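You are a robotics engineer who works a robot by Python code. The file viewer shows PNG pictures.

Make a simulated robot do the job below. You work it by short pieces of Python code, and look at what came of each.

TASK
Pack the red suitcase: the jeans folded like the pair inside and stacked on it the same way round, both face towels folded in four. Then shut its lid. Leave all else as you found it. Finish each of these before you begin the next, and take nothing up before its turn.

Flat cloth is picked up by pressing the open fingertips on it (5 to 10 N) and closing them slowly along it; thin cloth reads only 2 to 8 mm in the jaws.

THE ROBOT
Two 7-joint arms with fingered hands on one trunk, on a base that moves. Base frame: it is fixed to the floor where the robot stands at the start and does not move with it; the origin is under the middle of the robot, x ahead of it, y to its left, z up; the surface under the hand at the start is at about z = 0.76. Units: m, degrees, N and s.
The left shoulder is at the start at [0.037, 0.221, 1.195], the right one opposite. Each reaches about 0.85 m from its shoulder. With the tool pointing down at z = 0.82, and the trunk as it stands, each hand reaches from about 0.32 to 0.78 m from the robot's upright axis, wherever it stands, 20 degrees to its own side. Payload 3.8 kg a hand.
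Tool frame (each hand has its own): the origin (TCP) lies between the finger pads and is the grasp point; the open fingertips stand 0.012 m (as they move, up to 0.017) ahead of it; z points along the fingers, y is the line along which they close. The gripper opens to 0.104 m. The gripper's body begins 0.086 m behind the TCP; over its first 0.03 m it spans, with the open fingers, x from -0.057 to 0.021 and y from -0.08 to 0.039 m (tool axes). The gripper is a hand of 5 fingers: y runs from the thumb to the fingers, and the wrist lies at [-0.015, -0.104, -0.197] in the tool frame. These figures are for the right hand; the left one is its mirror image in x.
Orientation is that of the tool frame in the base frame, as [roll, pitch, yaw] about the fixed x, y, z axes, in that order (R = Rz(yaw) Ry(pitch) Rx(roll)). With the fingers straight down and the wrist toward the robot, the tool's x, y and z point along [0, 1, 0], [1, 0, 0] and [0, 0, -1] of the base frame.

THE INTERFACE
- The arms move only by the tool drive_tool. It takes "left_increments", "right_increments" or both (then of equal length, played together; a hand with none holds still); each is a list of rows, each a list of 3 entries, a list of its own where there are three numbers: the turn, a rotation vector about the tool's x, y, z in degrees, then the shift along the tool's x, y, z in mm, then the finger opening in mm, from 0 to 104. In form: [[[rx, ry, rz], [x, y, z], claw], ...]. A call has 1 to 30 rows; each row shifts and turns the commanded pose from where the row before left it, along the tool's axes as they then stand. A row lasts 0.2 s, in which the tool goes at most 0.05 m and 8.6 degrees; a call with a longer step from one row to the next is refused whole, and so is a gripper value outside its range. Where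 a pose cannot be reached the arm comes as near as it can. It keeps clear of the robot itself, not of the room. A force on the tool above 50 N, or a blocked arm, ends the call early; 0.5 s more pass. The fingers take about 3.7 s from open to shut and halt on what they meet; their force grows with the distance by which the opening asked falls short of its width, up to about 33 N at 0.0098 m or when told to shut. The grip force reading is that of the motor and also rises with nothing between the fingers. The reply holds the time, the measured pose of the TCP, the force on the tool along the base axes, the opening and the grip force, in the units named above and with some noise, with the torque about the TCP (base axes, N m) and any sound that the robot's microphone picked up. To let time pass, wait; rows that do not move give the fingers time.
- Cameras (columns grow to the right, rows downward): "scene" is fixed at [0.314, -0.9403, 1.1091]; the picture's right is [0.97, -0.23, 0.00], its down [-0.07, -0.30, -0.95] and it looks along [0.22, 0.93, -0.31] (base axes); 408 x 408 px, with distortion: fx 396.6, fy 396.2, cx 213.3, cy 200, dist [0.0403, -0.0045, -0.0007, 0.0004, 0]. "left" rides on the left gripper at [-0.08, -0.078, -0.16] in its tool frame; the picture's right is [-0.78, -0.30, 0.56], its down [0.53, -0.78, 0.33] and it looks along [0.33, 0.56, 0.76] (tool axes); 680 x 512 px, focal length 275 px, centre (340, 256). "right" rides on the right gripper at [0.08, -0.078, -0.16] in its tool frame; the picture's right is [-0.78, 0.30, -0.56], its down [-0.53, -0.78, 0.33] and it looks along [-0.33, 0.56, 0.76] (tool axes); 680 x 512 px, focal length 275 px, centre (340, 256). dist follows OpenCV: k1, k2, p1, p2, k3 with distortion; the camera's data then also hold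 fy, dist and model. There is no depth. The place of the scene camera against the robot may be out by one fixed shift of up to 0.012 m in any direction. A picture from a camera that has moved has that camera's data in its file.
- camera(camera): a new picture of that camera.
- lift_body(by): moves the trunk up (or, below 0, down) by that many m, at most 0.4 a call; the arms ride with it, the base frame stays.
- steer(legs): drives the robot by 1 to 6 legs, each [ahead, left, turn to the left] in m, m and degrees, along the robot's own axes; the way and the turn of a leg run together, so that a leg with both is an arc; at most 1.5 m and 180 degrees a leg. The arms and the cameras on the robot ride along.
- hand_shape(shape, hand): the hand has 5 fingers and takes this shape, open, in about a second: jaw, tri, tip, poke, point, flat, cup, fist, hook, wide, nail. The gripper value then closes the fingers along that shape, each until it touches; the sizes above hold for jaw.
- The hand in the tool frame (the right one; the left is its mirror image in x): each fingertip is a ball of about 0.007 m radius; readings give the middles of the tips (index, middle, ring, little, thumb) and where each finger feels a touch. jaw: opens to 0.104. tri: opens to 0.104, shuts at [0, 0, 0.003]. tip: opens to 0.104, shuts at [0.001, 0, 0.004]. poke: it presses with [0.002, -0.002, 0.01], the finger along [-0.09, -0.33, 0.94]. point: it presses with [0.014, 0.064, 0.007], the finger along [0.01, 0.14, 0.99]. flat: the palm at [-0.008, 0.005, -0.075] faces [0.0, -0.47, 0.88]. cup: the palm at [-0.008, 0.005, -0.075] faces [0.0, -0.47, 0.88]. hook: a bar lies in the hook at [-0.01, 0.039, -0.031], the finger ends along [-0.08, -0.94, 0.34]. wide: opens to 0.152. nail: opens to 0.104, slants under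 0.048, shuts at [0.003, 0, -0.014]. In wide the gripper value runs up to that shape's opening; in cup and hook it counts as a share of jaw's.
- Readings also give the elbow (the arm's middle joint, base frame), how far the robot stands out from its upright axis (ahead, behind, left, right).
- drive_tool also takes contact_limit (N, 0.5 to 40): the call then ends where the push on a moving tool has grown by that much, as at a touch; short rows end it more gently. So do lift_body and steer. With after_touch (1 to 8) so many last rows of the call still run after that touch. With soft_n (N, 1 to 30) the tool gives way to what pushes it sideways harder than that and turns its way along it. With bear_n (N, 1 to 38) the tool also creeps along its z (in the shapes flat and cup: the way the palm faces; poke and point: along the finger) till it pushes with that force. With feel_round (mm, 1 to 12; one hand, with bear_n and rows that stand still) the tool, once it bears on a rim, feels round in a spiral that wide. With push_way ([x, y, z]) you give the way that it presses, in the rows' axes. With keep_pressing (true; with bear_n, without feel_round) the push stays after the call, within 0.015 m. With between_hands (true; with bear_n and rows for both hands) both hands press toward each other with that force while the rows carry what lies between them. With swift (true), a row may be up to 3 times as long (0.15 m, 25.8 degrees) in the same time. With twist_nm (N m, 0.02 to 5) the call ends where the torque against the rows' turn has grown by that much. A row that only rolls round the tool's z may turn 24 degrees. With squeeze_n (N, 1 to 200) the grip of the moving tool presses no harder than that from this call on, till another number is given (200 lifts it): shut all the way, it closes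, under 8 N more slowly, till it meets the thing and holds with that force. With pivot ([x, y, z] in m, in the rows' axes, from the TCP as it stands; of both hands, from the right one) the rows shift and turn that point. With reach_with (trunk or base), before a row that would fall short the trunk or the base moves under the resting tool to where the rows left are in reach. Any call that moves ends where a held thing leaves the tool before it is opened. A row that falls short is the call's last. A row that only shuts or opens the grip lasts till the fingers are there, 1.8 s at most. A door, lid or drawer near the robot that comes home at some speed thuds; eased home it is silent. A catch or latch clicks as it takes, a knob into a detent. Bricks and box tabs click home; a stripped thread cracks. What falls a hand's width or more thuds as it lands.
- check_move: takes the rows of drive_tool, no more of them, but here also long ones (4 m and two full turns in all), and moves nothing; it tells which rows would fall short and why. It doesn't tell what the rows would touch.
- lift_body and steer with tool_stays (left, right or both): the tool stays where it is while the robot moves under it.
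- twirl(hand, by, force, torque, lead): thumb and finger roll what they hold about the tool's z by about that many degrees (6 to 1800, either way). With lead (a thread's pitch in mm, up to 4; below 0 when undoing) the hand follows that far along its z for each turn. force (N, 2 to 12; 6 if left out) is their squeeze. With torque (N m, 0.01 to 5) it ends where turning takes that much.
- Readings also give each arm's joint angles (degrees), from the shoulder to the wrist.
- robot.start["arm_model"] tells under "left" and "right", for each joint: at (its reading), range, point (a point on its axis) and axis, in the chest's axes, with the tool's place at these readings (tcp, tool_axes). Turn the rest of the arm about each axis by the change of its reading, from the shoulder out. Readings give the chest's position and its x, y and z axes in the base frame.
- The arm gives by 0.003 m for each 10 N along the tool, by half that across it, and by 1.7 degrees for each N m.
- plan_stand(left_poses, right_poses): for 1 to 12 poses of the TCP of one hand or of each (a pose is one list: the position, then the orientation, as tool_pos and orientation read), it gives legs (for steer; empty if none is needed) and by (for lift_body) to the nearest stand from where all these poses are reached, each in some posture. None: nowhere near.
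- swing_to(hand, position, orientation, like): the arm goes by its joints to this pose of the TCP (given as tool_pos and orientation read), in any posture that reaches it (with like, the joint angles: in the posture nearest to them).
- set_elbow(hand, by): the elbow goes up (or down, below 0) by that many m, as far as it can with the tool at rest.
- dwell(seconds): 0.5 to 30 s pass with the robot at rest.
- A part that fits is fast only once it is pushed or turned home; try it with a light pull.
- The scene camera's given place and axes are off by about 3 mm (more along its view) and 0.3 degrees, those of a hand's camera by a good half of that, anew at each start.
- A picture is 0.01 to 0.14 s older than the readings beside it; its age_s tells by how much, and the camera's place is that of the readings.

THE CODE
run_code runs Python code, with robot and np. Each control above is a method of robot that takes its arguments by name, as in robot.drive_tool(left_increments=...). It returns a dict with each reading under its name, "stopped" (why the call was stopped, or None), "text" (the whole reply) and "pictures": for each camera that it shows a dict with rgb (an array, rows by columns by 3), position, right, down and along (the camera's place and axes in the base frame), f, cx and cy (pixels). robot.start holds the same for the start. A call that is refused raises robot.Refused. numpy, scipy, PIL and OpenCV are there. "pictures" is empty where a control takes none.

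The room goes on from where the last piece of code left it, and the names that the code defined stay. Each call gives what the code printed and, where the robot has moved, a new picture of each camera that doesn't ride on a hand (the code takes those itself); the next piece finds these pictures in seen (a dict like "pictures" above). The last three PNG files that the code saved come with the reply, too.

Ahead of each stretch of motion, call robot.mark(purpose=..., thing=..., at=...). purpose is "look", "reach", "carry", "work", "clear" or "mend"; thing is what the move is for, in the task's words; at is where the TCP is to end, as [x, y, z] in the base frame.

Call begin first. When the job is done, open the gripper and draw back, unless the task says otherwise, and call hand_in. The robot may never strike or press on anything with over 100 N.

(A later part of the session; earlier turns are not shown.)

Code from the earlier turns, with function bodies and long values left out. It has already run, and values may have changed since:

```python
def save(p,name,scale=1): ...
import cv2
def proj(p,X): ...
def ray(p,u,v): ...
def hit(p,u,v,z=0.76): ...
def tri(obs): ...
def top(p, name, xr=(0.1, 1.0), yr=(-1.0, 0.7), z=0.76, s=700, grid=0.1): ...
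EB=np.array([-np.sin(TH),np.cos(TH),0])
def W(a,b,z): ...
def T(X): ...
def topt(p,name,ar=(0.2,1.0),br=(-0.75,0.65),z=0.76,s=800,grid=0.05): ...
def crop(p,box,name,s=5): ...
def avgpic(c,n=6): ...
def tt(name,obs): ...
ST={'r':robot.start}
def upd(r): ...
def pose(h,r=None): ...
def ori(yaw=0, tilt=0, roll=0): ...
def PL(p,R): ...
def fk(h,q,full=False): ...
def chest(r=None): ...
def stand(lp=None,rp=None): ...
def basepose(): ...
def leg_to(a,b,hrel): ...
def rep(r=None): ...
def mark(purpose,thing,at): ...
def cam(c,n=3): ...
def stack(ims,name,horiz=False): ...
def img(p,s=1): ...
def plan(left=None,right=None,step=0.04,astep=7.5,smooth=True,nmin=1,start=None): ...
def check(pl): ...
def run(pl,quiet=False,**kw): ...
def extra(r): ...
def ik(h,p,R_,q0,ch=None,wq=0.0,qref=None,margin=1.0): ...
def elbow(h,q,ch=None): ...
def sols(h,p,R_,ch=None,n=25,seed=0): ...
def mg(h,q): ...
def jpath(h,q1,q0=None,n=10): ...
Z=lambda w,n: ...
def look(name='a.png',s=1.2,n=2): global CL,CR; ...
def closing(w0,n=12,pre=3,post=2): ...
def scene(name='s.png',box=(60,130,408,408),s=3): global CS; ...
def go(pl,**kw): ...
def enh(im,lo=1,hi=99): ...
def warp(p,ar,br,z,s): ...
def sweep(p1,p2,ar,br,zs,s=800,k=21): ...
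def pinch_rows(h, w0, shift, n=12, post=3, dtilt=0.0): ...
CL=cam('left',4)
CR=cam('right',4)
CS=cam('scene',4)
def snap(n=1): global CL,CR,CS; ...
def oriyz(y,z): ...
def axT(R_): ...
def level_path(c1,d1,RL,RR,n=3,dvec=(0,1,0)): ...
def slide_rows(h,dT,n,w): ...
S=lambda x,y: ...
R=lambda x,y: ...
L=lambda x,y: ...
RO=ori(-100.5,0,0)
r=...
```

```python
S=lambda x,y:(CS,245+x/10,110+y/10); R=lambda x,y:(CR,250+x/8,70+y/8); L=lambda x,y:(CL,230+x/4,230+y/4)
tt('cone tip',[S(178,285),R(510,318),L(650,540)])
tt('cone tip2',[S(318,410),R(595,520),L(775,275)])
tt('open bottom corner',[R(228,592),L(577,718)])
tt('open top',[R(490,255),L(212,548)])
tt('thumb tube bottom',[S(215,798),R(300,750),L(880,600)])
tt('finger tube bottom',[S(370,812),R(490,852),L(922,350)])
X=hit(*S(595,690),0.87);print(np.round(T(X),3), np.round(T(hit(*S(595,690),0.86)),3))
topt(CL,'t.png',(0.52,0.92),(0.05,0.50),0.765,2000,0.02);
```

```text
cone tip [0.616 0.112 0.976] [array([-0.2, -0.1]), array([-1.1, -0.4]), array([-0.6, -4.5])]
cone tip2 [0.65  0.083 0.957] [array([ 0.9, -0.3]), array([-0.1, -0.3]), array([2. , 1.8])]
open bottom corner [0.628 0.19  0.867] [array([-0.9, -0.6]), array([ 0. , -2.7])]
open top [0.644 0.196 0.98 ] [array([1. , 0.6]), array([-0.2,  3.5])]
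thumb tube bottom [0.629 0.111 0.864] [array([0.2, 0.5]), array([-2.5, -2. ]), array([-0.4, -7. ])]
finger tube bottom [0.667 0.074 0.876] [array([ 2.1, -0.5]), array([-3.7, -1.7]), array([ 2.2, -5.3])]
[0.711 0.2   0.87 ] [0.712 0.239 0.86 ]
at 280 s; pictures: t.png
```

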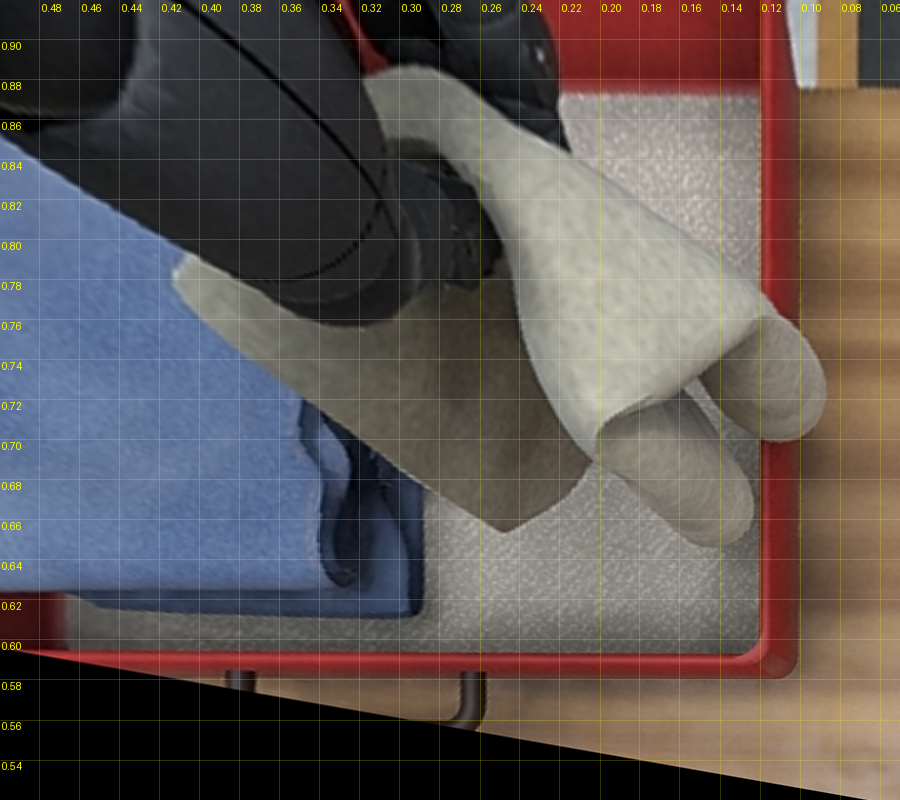

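```python
p,R_=pose('left')
o=CS['position'];d=ray(CS,245+63.2,110+11.0);X=o+d*((W(0,0.147,0)-o)@EB)/(d@EB);print('knuckle in tool',np.round(R_.inv().apply(X-p),3))
def laypath(ae,tl,ze=0.79):
    return plan(left=[(W(0.668,0.192,0.968),ori(0,5,0),0),(W(0.678,0.197,0.895),ori(0,0,0),0),(W(0.715,0.197,0.874),ori(0,0,0),0),(W(0.765,0.197,0.838),ori(0,tl/2,0),0),(W(ae,0.197,ze),ori(0,tl,0),0)],step=[0.022,0.018,0.01,0.012,0.012])
for ae,tl in [(0.80,0),(0.80,5),(0.81,8),(0.815,10),(0.82,12),(0.825,15)]:
    pl=laypath(ae,tl);print(ae,tl,robot.check_move(**pl)['text'].split('\n')[0][:230])
```

```text
knuckle in tool [ 0.017  0.051 -0.02 ]
0.8 0 left hand would fall short: row 23, 24 (row 23: the arm is stretched; short by 0.011 m and 0.0 degrees; the last pose is in reach with the trunk moved by -0.15 m; with reach_with the robot looks for a place from which the rows are
0.8 5 left hand would fall short: row 24 (row 24: the arm is stretched; short by 0.006 m and 0.0 degrees; the last pose is in reach with the trunk moved by -0.1 m; with reach_with the robot looks for a place from which the rows are in r
0.81 8 left hand would fall short: row 25 (row 25: the arm is stretched; short by 0.008 m and 0.0 degrees; the last pose is in reach with the trunk moved by -0.1 m; with reach_with the robot looks for a place from which the rows are in r
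0.815 10 left hand would fall short: row 25 (row 25: the arm is stretched; short by 0.009 m and 1.0 degrees; the last pose is in reach with the trunk moved by -0.1 m; with reach_with the robot looks for a place from which the rows are in r
0.82 12 left hand would fall short: row 26 (row 26: the arm is stretched; short by 0.01 m and 1.0 degrees; the last pose is in reach with the trunk moved by -0.1 m; with reach_with the robot looks for a place from which the rows are in re
0.825 15 left hand would fall short: row 26 (row 26: the arm is stretched; short by 0.008 m and 1.0 degrees; the last pose is in reach with the trunk moved by -0.1 m; with reach_with the robot looks for a place from which the rows are in r
at 280 s; pictures: scene
```

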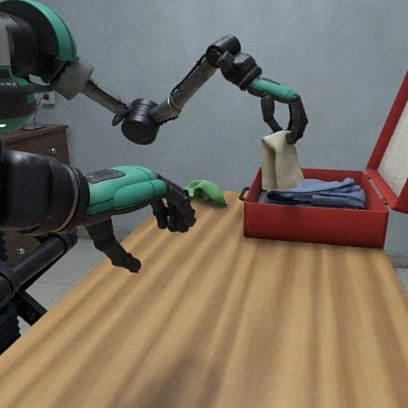

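```python
pl=laypath(0.802,10,0.795)
mark('carry','cream face towel',W(0.802,0.197,0.795))
r=go(pl)
assert r is not None
snap(2)
crop(CL,(200,180,600,512),'a.png',3)
crop(CS,(230,110,400,260),'s.png',6)
```

```text
t 284.9 stopped None base (array([ 0.038, -0.061]), np.float64(0.3)) chest [ 0.043 -0.063  1.169] pitch 7.0
  left [0.8012 0.1974 0.7951] [170.2, -0.2, 65.7] F [-0.1  0.   0.8] w 0.0045 gf 33.0 q [65.7, 11.8, -28.3, 28.1, 27.6, -36.4, 3.2] elb [0.34 0.21 1.04]
  right [ 0.5172 -0.3221  0.9192] [149.9, 0.3, 130.3] F [-0.2  0.9  0.2] w 0.0489 gf 0.1 q [11.2, 66.5, -8.5, 100.5, 127.4, -55.2, -72.3] elb [ 0.12 -0.55  1.05]
   > left joints allow a turn about the tool's z of: [0.0, -30.0]
   > stops so far: 1
at 285 s; pictures: scene, a.png, s.png
```

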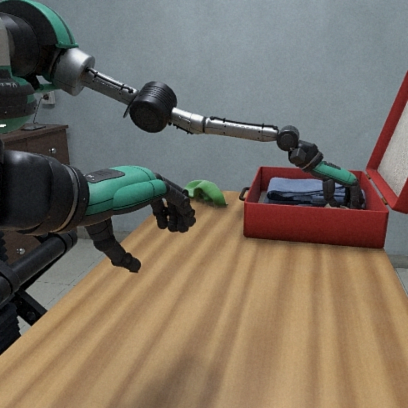

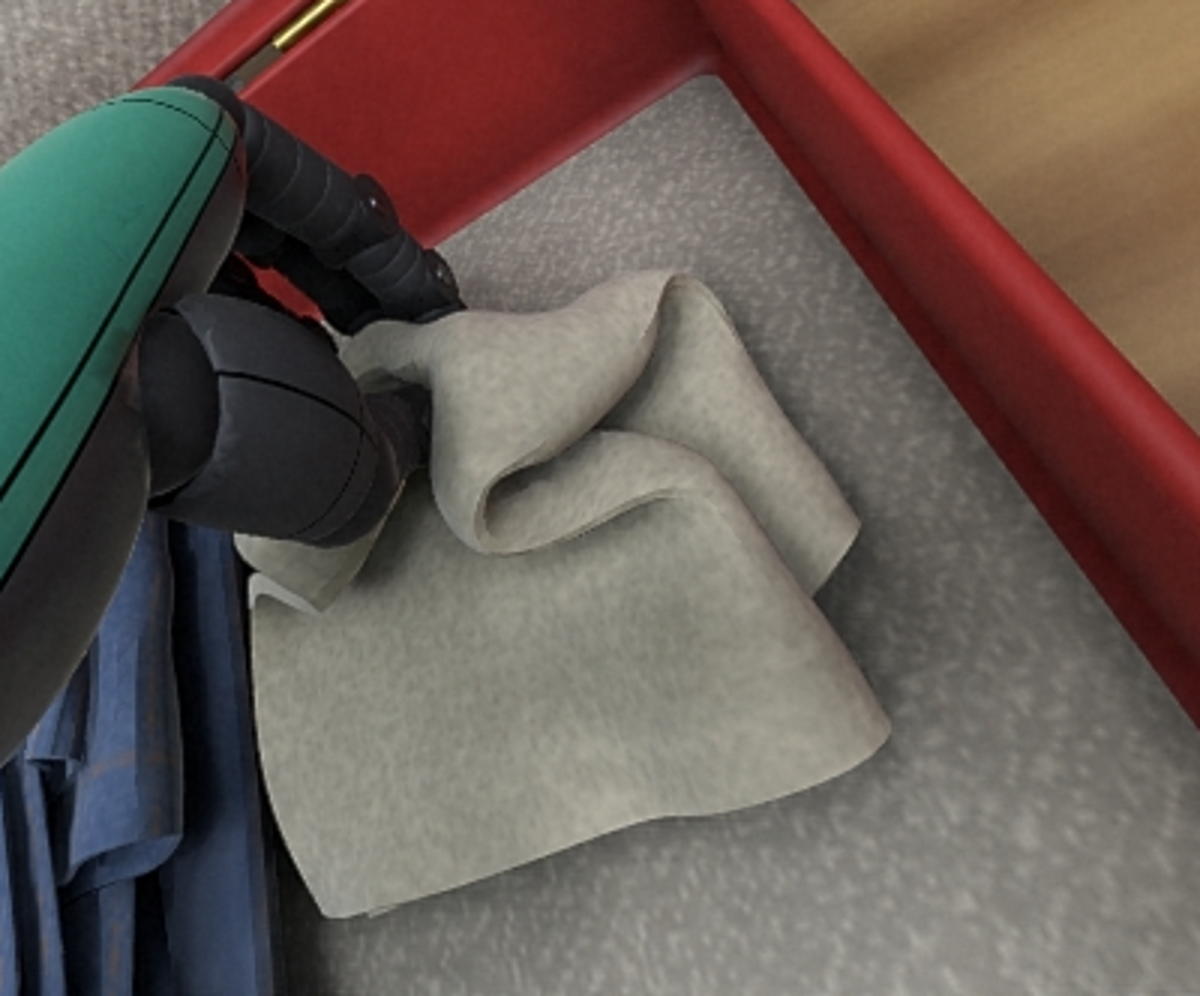

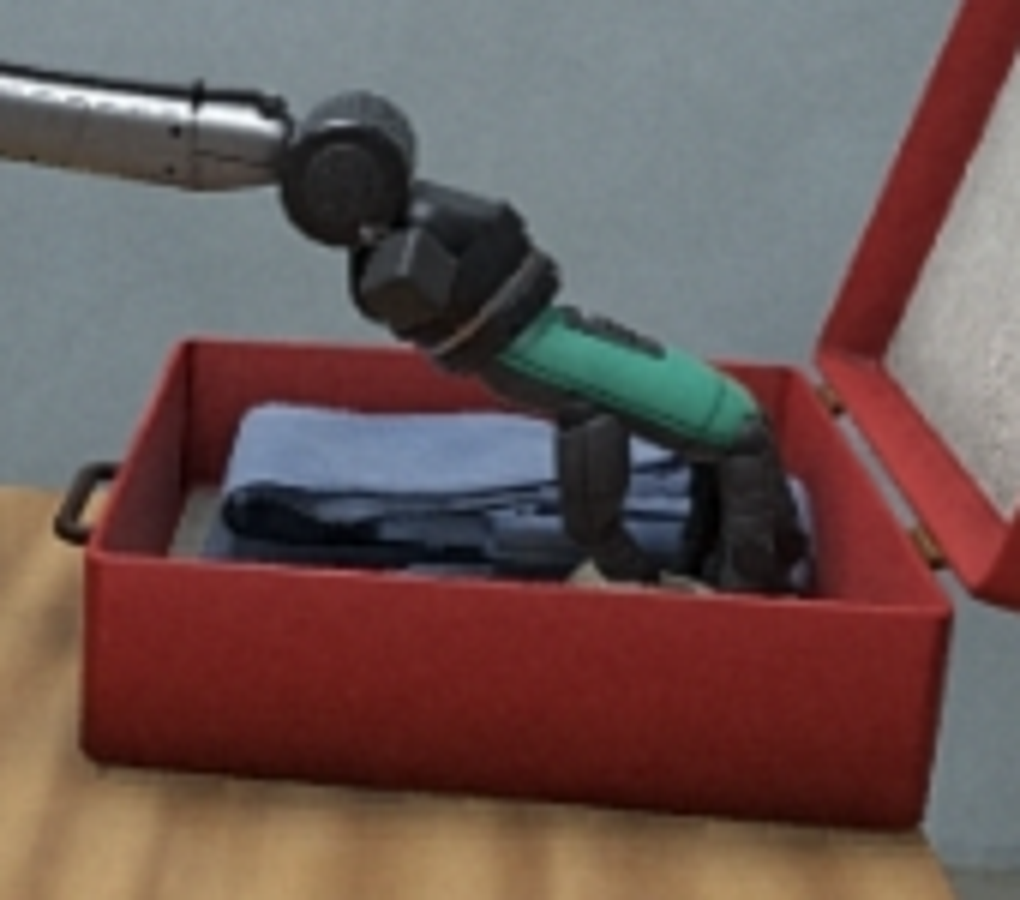

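```python
t0=topt(CL,None,(0.58,0.90),(0.08,0.34),0.785,2500,0.02)
mark('clear','cream face towel',W(0.80,0.197,0.87))
r=go(plan(left=[(W(0.803,0.197,0.799),ori(0,12,0),16),(W(0.805,0.197,0.812),ori(0,14,0),32),(W(0.803,0.197,0.865),ori(0,16,0),36)],step=[0.0015,0.0045,0.012]))
assert r is not None
snap(2)
crop(CL,(200,180,600,512),'a.png',3)
stack([t0,topt(CL,None,(0.58,0.90),(0.08,0.34),0.785,2500,0.02)],'t.png',True)
```

```text
t 287.8 stopped None base (array([ 0.038, -0.061]), np.float64(0.3)) chest [ 0.044 -0.063  1.169] pitch 7.0
  left [0.8028 0.1975 0.8646] [164.2, -0.1, 65.6] F [ 0.2  0.2 -0.5] w 0.0343 gf 0.1 q [59.3, 18.2, -26.8, 51.0, 23.3, -44.4, 10.8] elb [0.32 0.24 1.01]
  right [ 0.5173 -0.3221  0.9191] [149.9, 0.2, 130.4] F [-0.1  1.   0.2] w 0.0489 gf 0.1 q [11.2, 66.5, -8.5, 100.5, 127.5, -55.3, -72.3] elb [ 0.12 -0.55  1.05]
   > left joints allow a turn about the tool's z of: [30.0, -60.0]
   > stops so far: 1
at 288 s; pictures: scene, a.png, t.png
```

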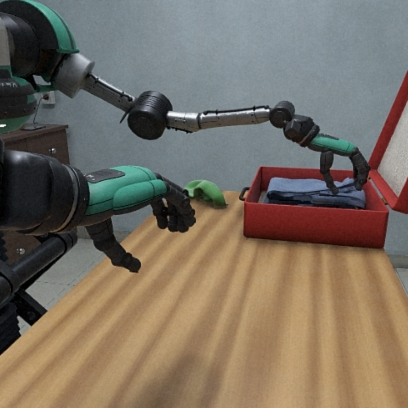

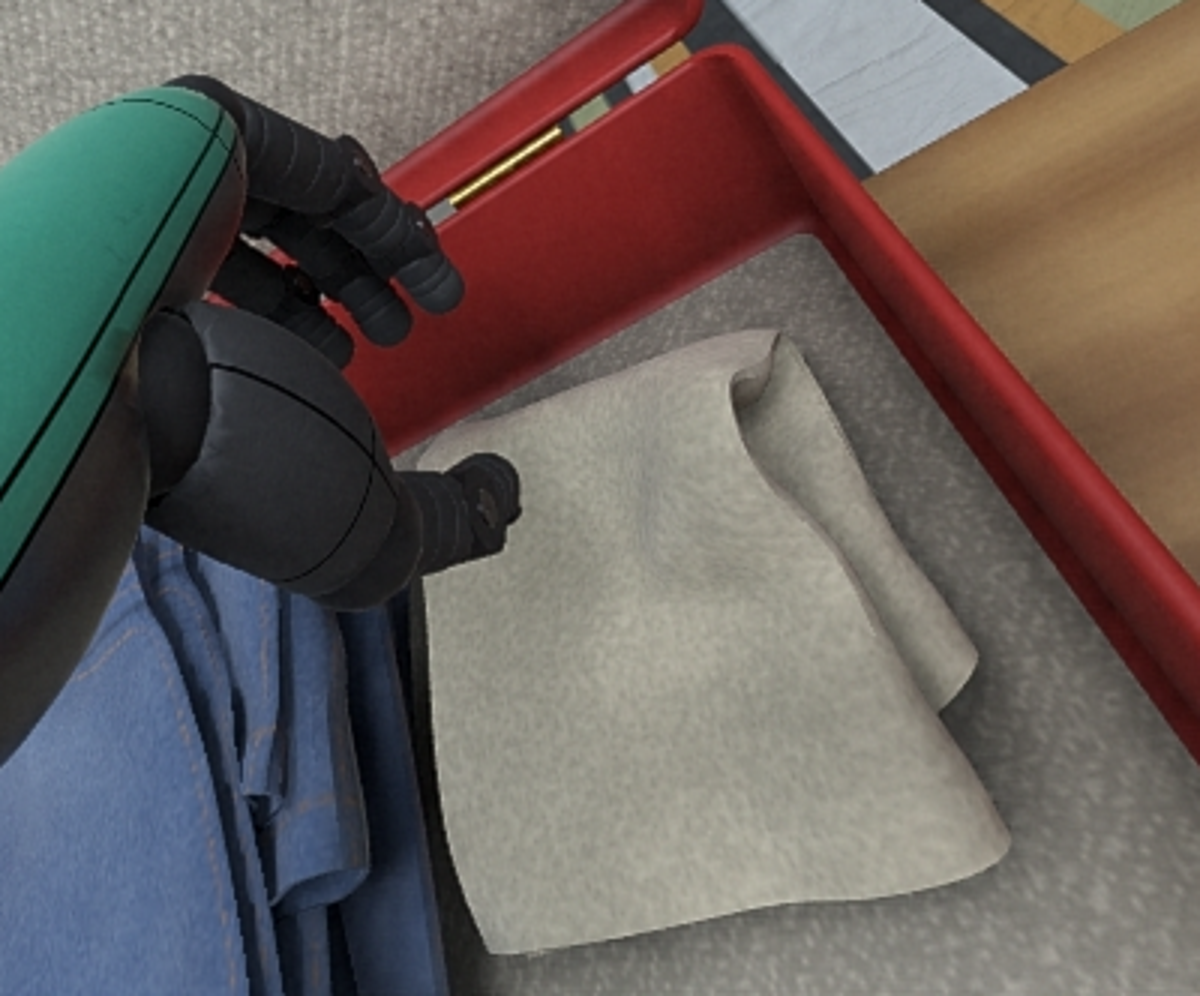

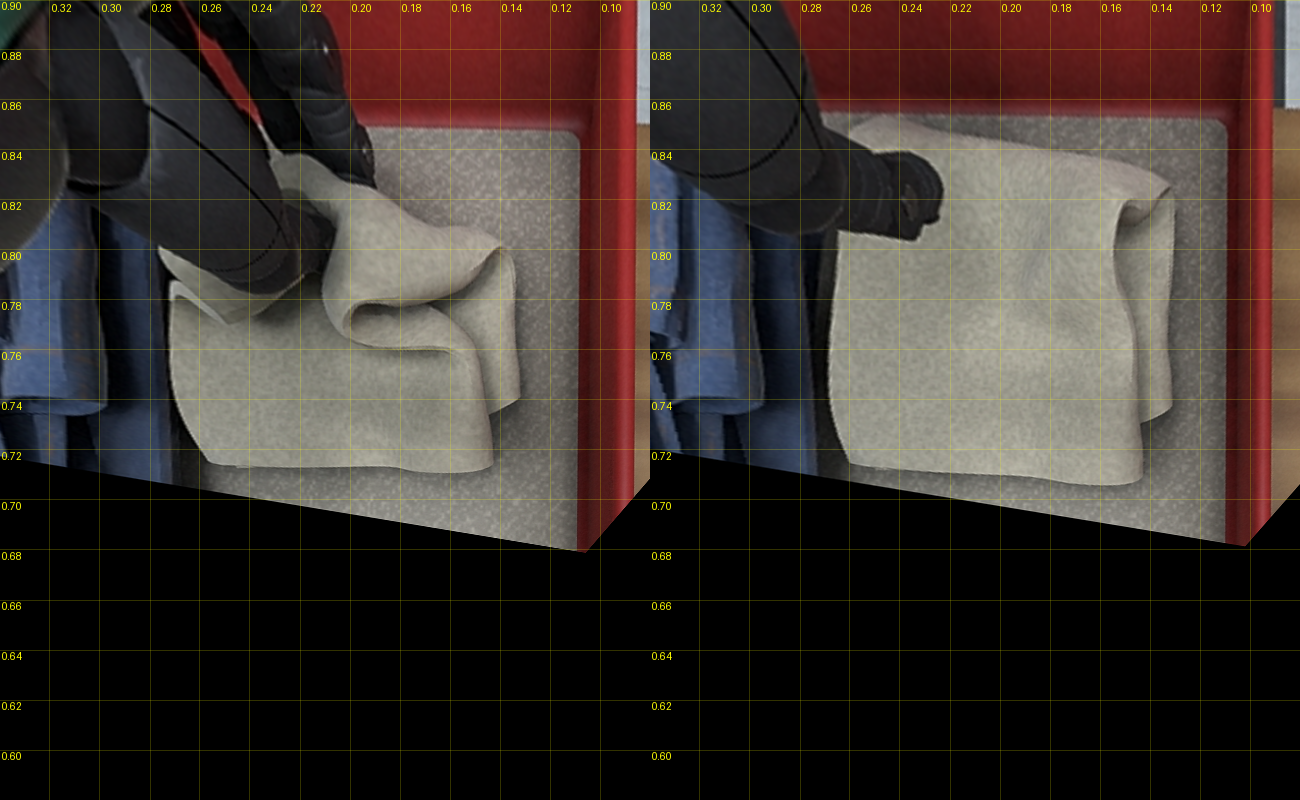

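```python
CL1=cam('left',3)
mark('reach','cream face towel',W(0.752,0.20,0.835))
r=go(plan(left=[(W(0.775,0.199,0.855),ori(0,14,0),70),(W(0.752,0.20,0.835),ori(0,12,0),96)],step=[0.005,0.006]))
assert r is not None
snap(3)
stack([crop(CL1,(300,250,560,512),None,3.5),crop(CL,(300,200,560,462),None,3.5)],'a.png',True)
crop(CS,(260,160,390,230),'s.png',10)
stack([topt(CL1,None,(0.66,0.90),(0.08,0.32),0.79,3500,0.02),topt(CL,None,(0.66,0.90),(0.08,0.32),0.79,3500,0.02)],'t.png',True)
```

```text
t 290.7 stopped None base (array([ 0.038, -0.061]), np.float64(0.3)) chest [ 0.044 -0.063  1.169] pitch 7.0
  left [0.7524 0.1997 0.8348] [167.6, 0.2, 65.3] F [ 0.2 -0.4 -0.2] w 0.0961 gf 0.1 q [49.4, 24.4, -27.5, 66.1, 24.2, -50.1, 15.8] elb [0.28 0.27 0.98]
  right [ 0.5173 -0.3221  0.9191] [149.9, 0.2, 130.4] F [-0.1  0.9  0.2] w 0.0489 gf 0.0 q [11.2, 66.5, -8.5, 100.5, 127.5, -55.3, -72.3] elb [ 0.12 -0.55  1.05]
   > left joints allow a turn about the tool's z of: [50.0, -80.0]
   > stops so far: 1
Traceback (most recent call last):
  File "code106", line 6, in <module>
    stack([crop(CL1,(300,250,560,512),None,3.5),crop(CL,(300,200,560,462),None,3.5)],'a.png',True)
           ~~~~^^^^^^^^^^^^^^^^^^^^^^^^^^^^^^^^
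  File "code3", line 22, in crop
    im=Image.fromarray(p['rgb']).crop(box); im=im.resize((im.width*s,im.height*s),Image.BICUBIC)
                                               ~~~~~~~~~^^^^^^^^^^^^^^^^^^^^^^^^^^^^^^^^^^^^^^^^
TypeError: 'float' object cannot be interpreted as an integer
at 291 s; pictures: scene
```

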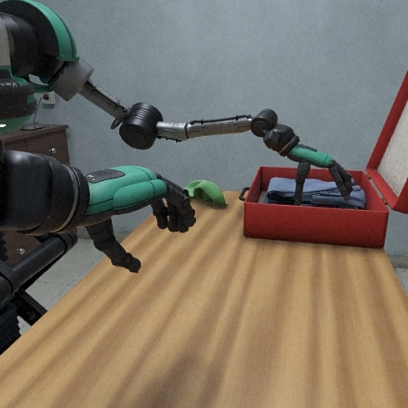

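```python
stack([crop(CL1,(310,270,550,512),None,4),crop(CL,(310,220,550,462),None,4)],'a.png',True)
stack([topt(CL1,None,(0.66,0.90),(0.08,0.32),0.79,3500,0.02),topt(CL,None,(0.66,0.90),(0.08,0.32),0.79,3500,0.02)],'t.png',True)
# plane-sweep stereo between the two left views
def sweep(p1,p2,ar,br,zs,s=1500,win=21):
    cs=[]
    for z in zs:
        A=np.asarray(topt(p1,None,ar,br,z,s,0).convert('L'),np.float32);B=np.asarray(topt(p2,None,ar,br,z,s,0).convert('L'),np.float32)
        A=cv2.GaussianBlur(A,(0,0),0.8)-cv2.GaussianBlur(A,(0,0),3);B=cv2.GaussianBlur(B,(0,0),0.8)-cv2.GaussianBlur(B,(0,0),3)
        f=lambda X:cv2.blur(X,(win,win))
        cs.append(f(A*B)/np.sqrt(f(A*A)*f(B*B)+1e-6))
    cs=np.array(cs);return np.array(zs)[cs.argmax(0)],cs.max(0)
ar,br=(0.69,0.87),(0.11,0.29)
Hh,Cc=sweep(CL1,CL,ar,br,np.arange(0.758,0.83,0.001))
print('      '+' '.join('%5.2f'%b for b in np.arange(0.27,0.115,-0.01)))
for a in np.arange(0.86,0.695,-0.01):
    i=int((ar[1]-a)*1500)
    print('%.2f  '%a+' '.join(('%5d'%round(Hh[i,int((br[1]-b)*1500)]*1000) if Cc[i,int((br[1]-b)*1500)]>0.5 else '    .') for b in np.arange(0.27,0.115,-0.01)))
```

```text
0.27  0.26  0.25  0.24  0.23  0.22  0.21  0.20  0.19  0.18  0.17  0.16  0.15  0.14  0.13  0.12
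0.86      .   788   785   785     .     .     .   787   784   784   784   783   769   769   768   768
0.85      .     .     .   786     .     .     .     .   799   799     .     .     .     .   770   769
0.84      .     .     .     .     .   797   798   799   800     .     .     .     .     .     .   768
0.83      .     .     .     .     .     .   799   799   801     .     .     .     .     .   759   768
0.82      .   791   794     .     .     .     .   804   803   803   804   762   762   758   766   768
0.81      .     .     .     .     .     .   792   795   796   804   811   776   778   769   768   768
0.80      .     .     .     .     .   788   790   790   793     .     .   795   817   780   768   768
0.79      .     .     .   788   789   788   788   788   789     .   812   818   818   781   768   768
0.78      .     .     .     .   788   788   788   788     .   802   813   813   808   782   768   768
0.77      .     .     .     .   789   788   788   788   788   790   805   807   801   783   769   768
0.76      .     .     .     .   789   789   788   788   788   788   790   794   796   781   783   768
0.75      .     .     .     .     .   788   787   786   786   788   790   793   795   781   789   767
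0.74    768     .     .     .     .     .   785   785   786   788   790   794   794   778   777   768
0.73    772   782   794     .     .     .     .   784   785   788   791   794   792   778   768   768
0.72    783   792   795   807     .     .     .   781   784   786   790   792   790   768   768   767
0.71      .     .     .     .     .     .     .   781   781   784   787   788   786   783   768   767
0.70      .     .     .   808     .     .     .     .     .   826   829   788   786   767   768   768
at 291 s; pictures: a.png, t.png
```

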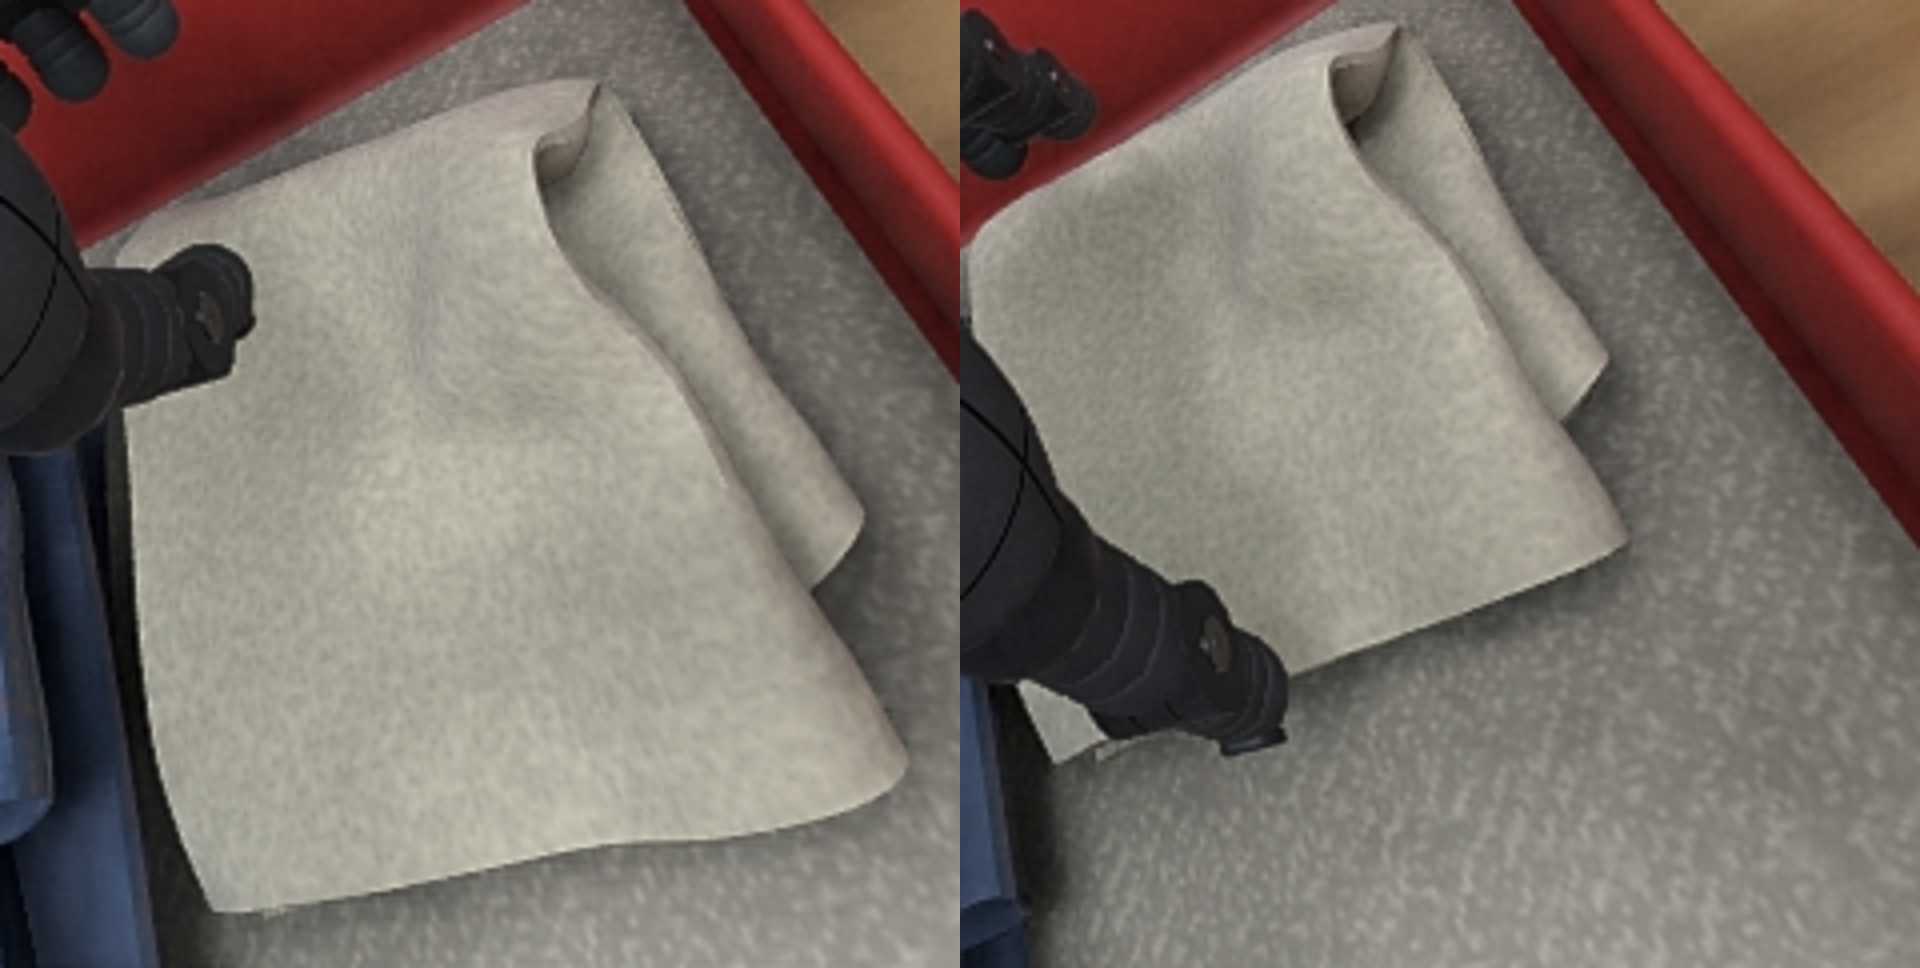

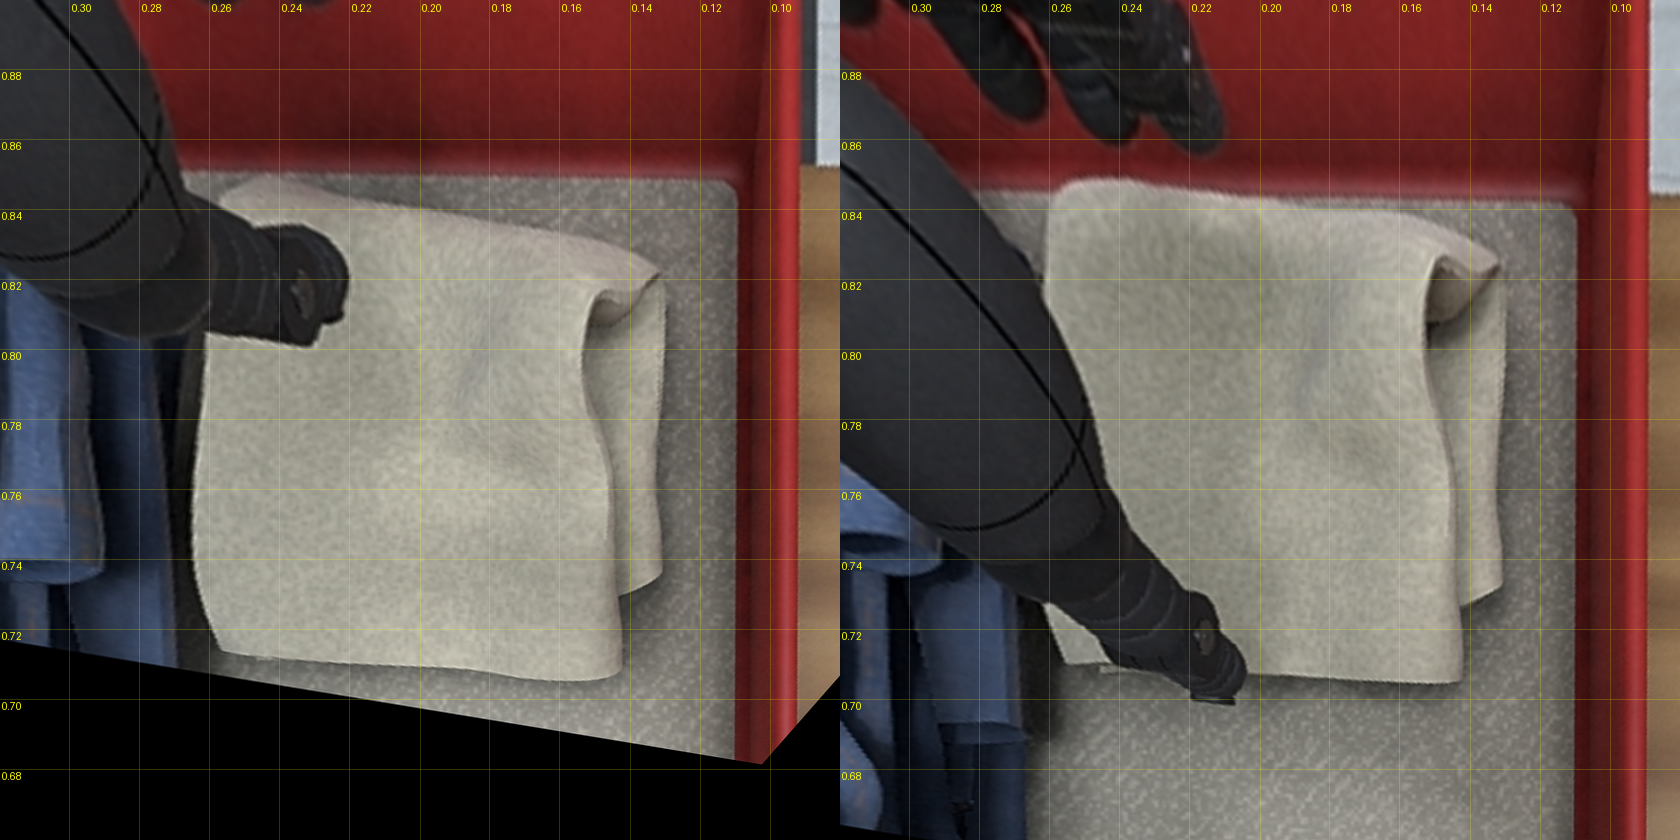

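```python
mark('work','cream face towel',W(0.776,0.186,0.7915))
RO=ori(0,12,0)
r=go(plan(left=[(W(0.753,0.188,0.812),RO,101),(W(0.754,0.186,0.7915),RO,101),(W(0.776,0.186,0.7915),RO,101)],step=[0.012,0.005,0.004]))
assert r is not None
print(r['left_fingertips'])
snap(3)
crop(CL,(280,170,600,512),'a.png',3)
topt(CL,'t.png',(0.66,0.90),(0.08,0.32),0.785,3500,0.02);
```

```text
t 294.0 stopped None base (array([ 0.038, -0.061]), np.float64(0.3)) chest [ 0.044 -0.063  1.169] pitch 7.0
  left [0.7752 0.1857 0.7922] [168.1, 0.3, 65.3] F [-0.1  0.2 -0.3] w 0.0983 gf 0.0 q [54.1, 17.8, -29.2, 49.9, 23.1, -41.5, 13.0] elb [0.31 0.24 0.99]
  right [ 0.5174 -0.3222  0.9191] [149.9, 0.2, 130.4] F [-0.3  0.9  0.2] w 0.0489 gf 0.0 q [11.2, 66.5, -8.5, 100.5, 127.5, -55.2, -72.3] elb [ 0.12 -0.55  1.05]
   > left joints allow a turn about the tool's z of: [30.0, -60.0]
   > stops so far: 1
[[-0.0056, 0.0566, 0.0032], [0.0106, 0.0572, 0.0043], [0.0261, 0.0579, -0.0001], [0.0423, 0.0558, -0.0196], [0.0001, -0.0586, 0.0028]]
at 294 s; pictures: scene, a.png, t.png
```

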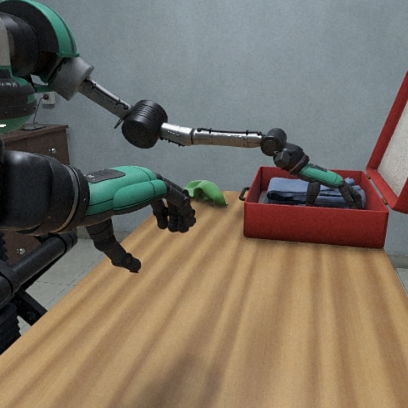

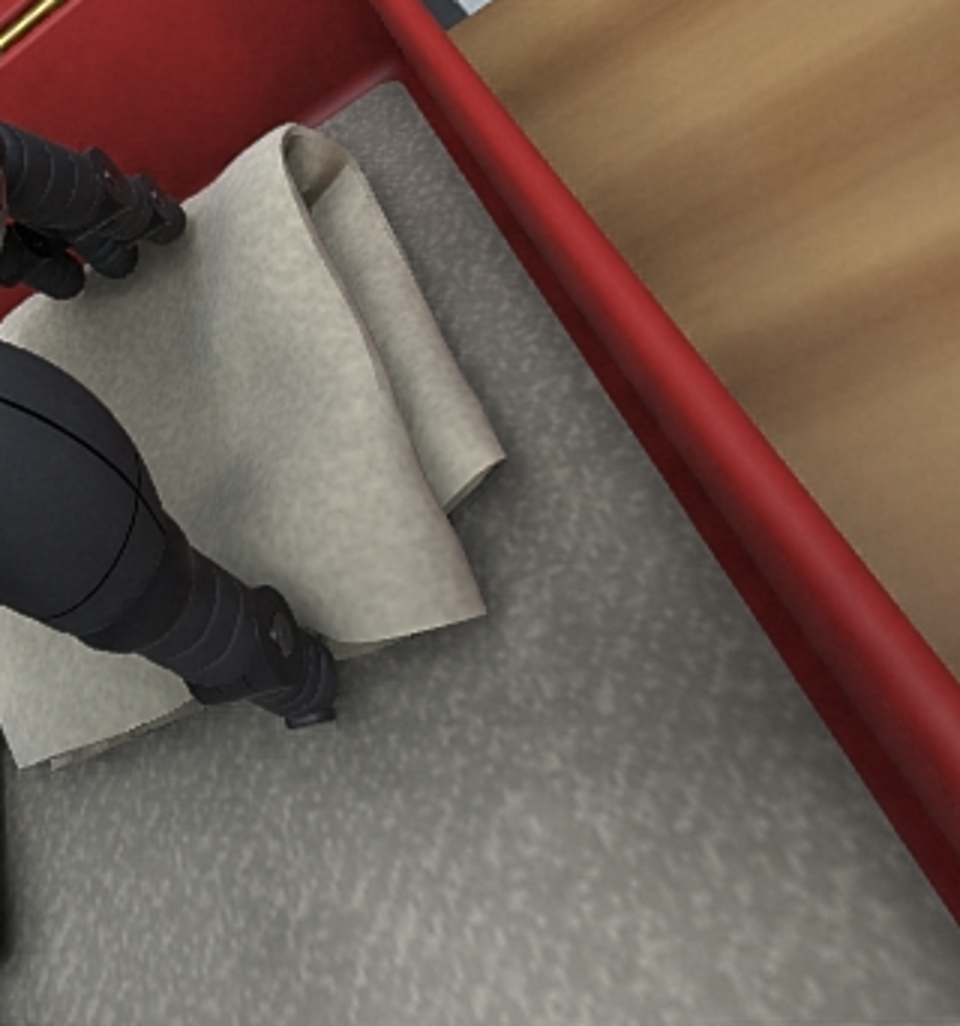

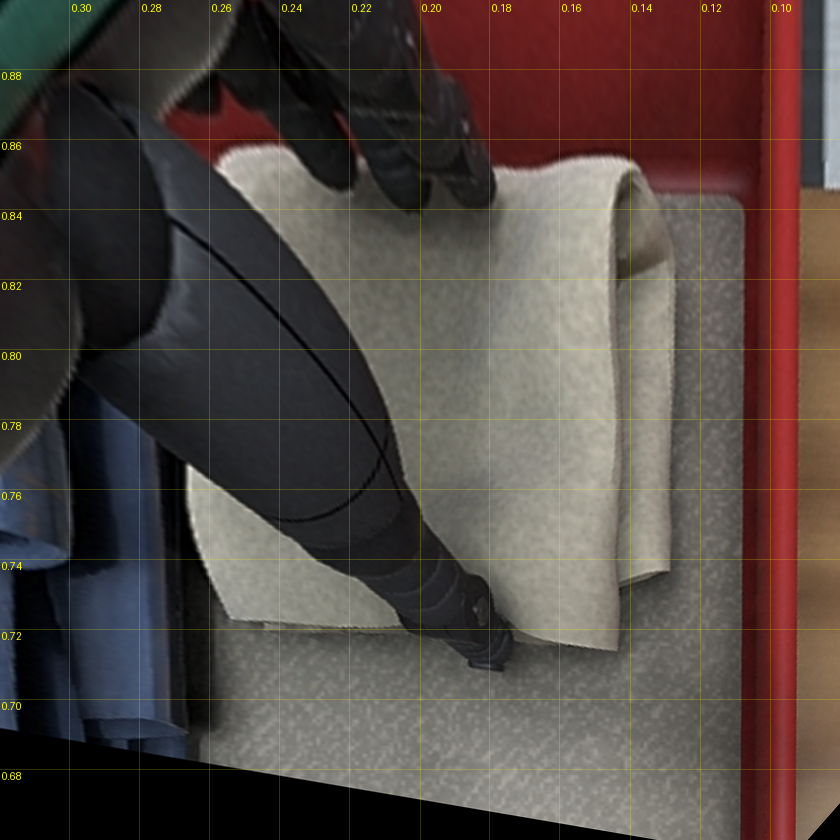

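```python
mark('work','cream face towel',W(0.790,0.186,0.7905))
r=go(plan(left=[(W(0.790,0.186,0.7903),ori(0,11.3,0),98)],step=0.0035),contact_limit=4)
assert r is not None
snap(3)
crop(CL,(280,170,600,512),'a.png',3)
topt(CL,'t.png',(0.66,0.90),(0.08,0.32),0.785,3500,0.02);
```

```text
t 295.3 stopped None base (array([ 0.038, -0.061]), np.float64(0.3)) chest [ 0.044 -0.063  1.169] pitch 7.0
  left [0.7899 0.1871 0.7893] [168.8, -0.1, 65.8] F [-0.4 -0.3 -0.1] w 0.0938 gf 0.1 q [59.2, 14.6, -29.6, 39.8, 24.1, -38.5, 10.2] elb [0.32 0.22 1.01]
  right [ 0.5174 -0.3222  0.9191] [149.9, 0.2, 130.4] F [-0.1  0.6  0.2] w 0.0489 gf 0.0 q [11.2, 66.5, -8.5, 100.5, 127.5, -55.2, -72.3] elb [ 0.12 -0.55  1.05]
   > left joints allow a turn about the tool's z of: [20.0, -40.0]
   > stops so far: 1
at 295 s; pictures: scene, a.png, t.png
```

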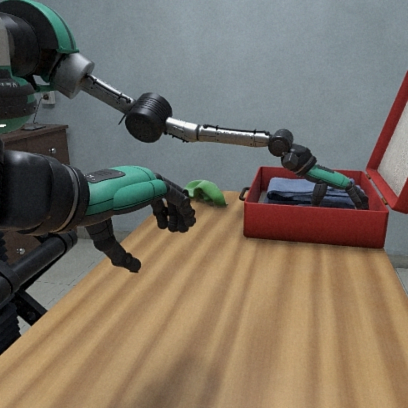

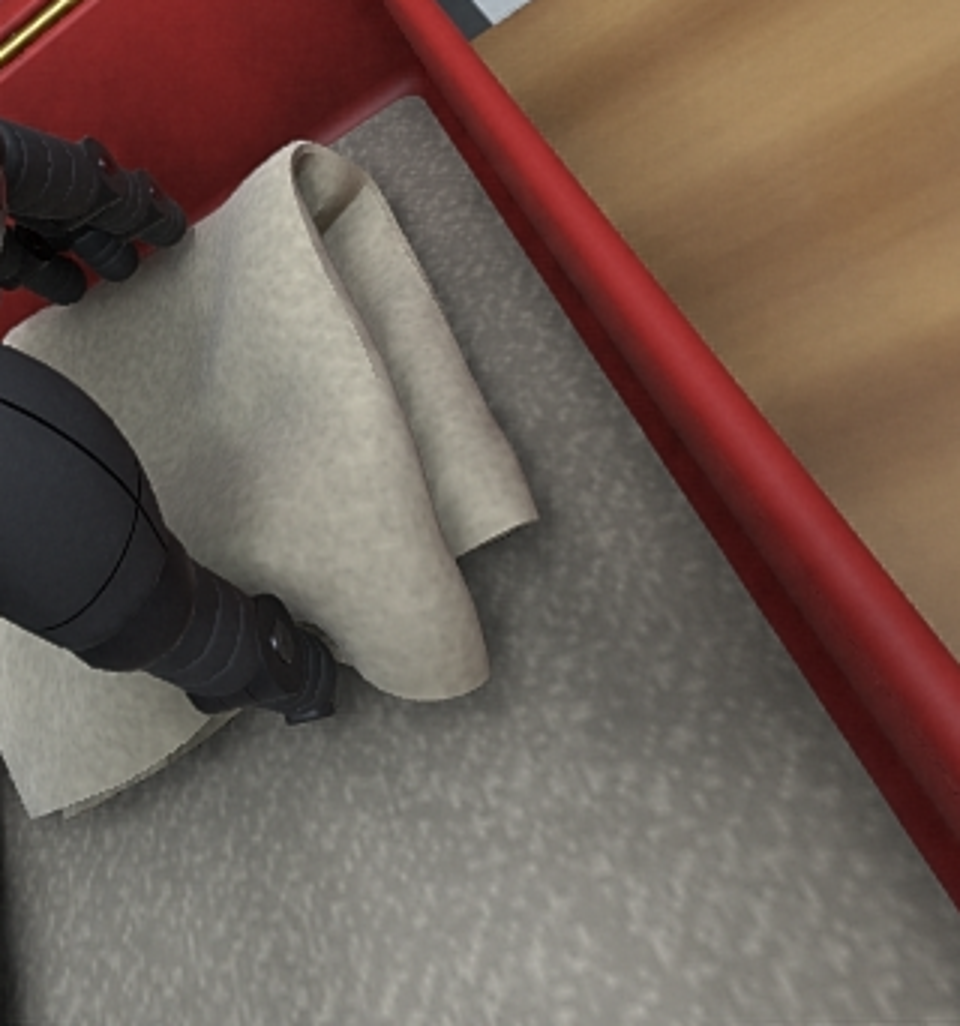

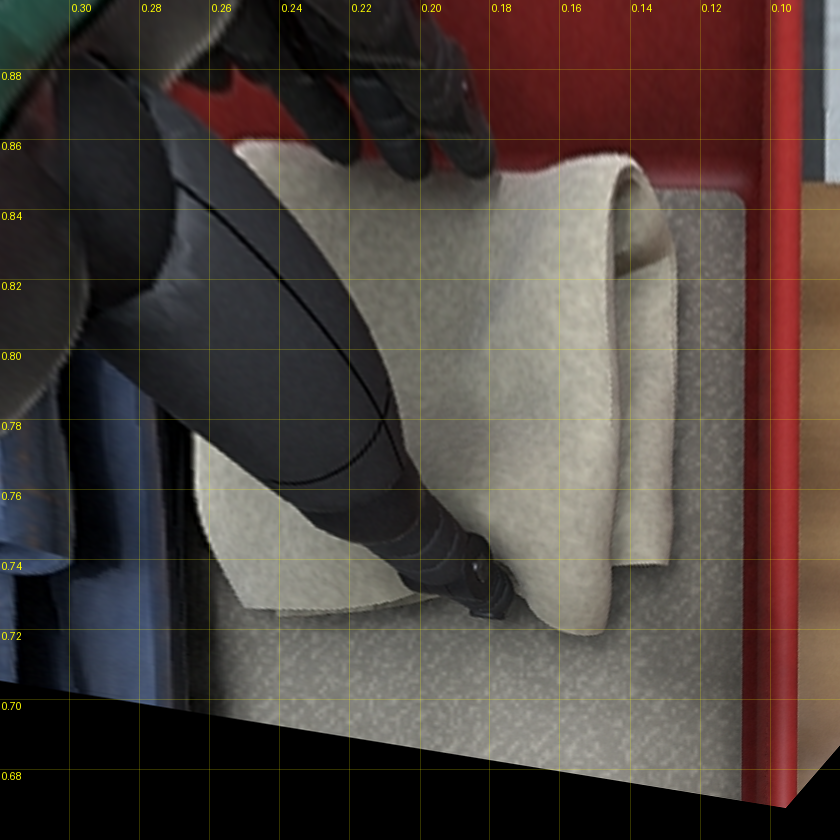

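```python
mark('clear','cream face towel',W(0.72,0.24,0.92))
r=go(plan(left=[(W(0.783,0.187,0.803),ori(0,11,0),98),(W(0.772,0.195,0.85),ori(0,9,0),80),(W(0.72,0.24,0.92),ori(10,0,0),60)],step=[0.007,0.015,0.025]))
assert r is not None
snap(3)
img(CL,2).save('a.png')
topt(CL,'t.png',(0.56,0.90),(0.08,0.50),0.785,2500,0.02);
```

```text
t 298.1 stopped None base (array([ 0.038, -0.061]), np.float64(0.3)) chest [ 0.043 -0.063  1.169] pitch 7.0
  left [0.7195 0.2399 0.9202] [179.7, -0.2, 75.8] F [-0.  -0.2 -0.2] w 0.0541 gf 0.1 q [57.5, 27.0, -24.1, 71.3, 24.7, -77.2, 21.1] elb [0.3  0.28 1.02]
  right [ 0.5171 -0.3221  0.9192] [149.9, 0.2, 130.4] F [-0.5  0.8  0.5] w 0.0489 gf 0.0 q [11.2, 66.5, -8.5, 100.5, 127.5, -55.3, -72.3] elb [ 0.12 -0.55  1.05]
   > left joints allow a turn about the tool's z of: [60.0, -70.0]
   > stops so far: 1
at 298 s; pictures: scene, a.png, t.png
```

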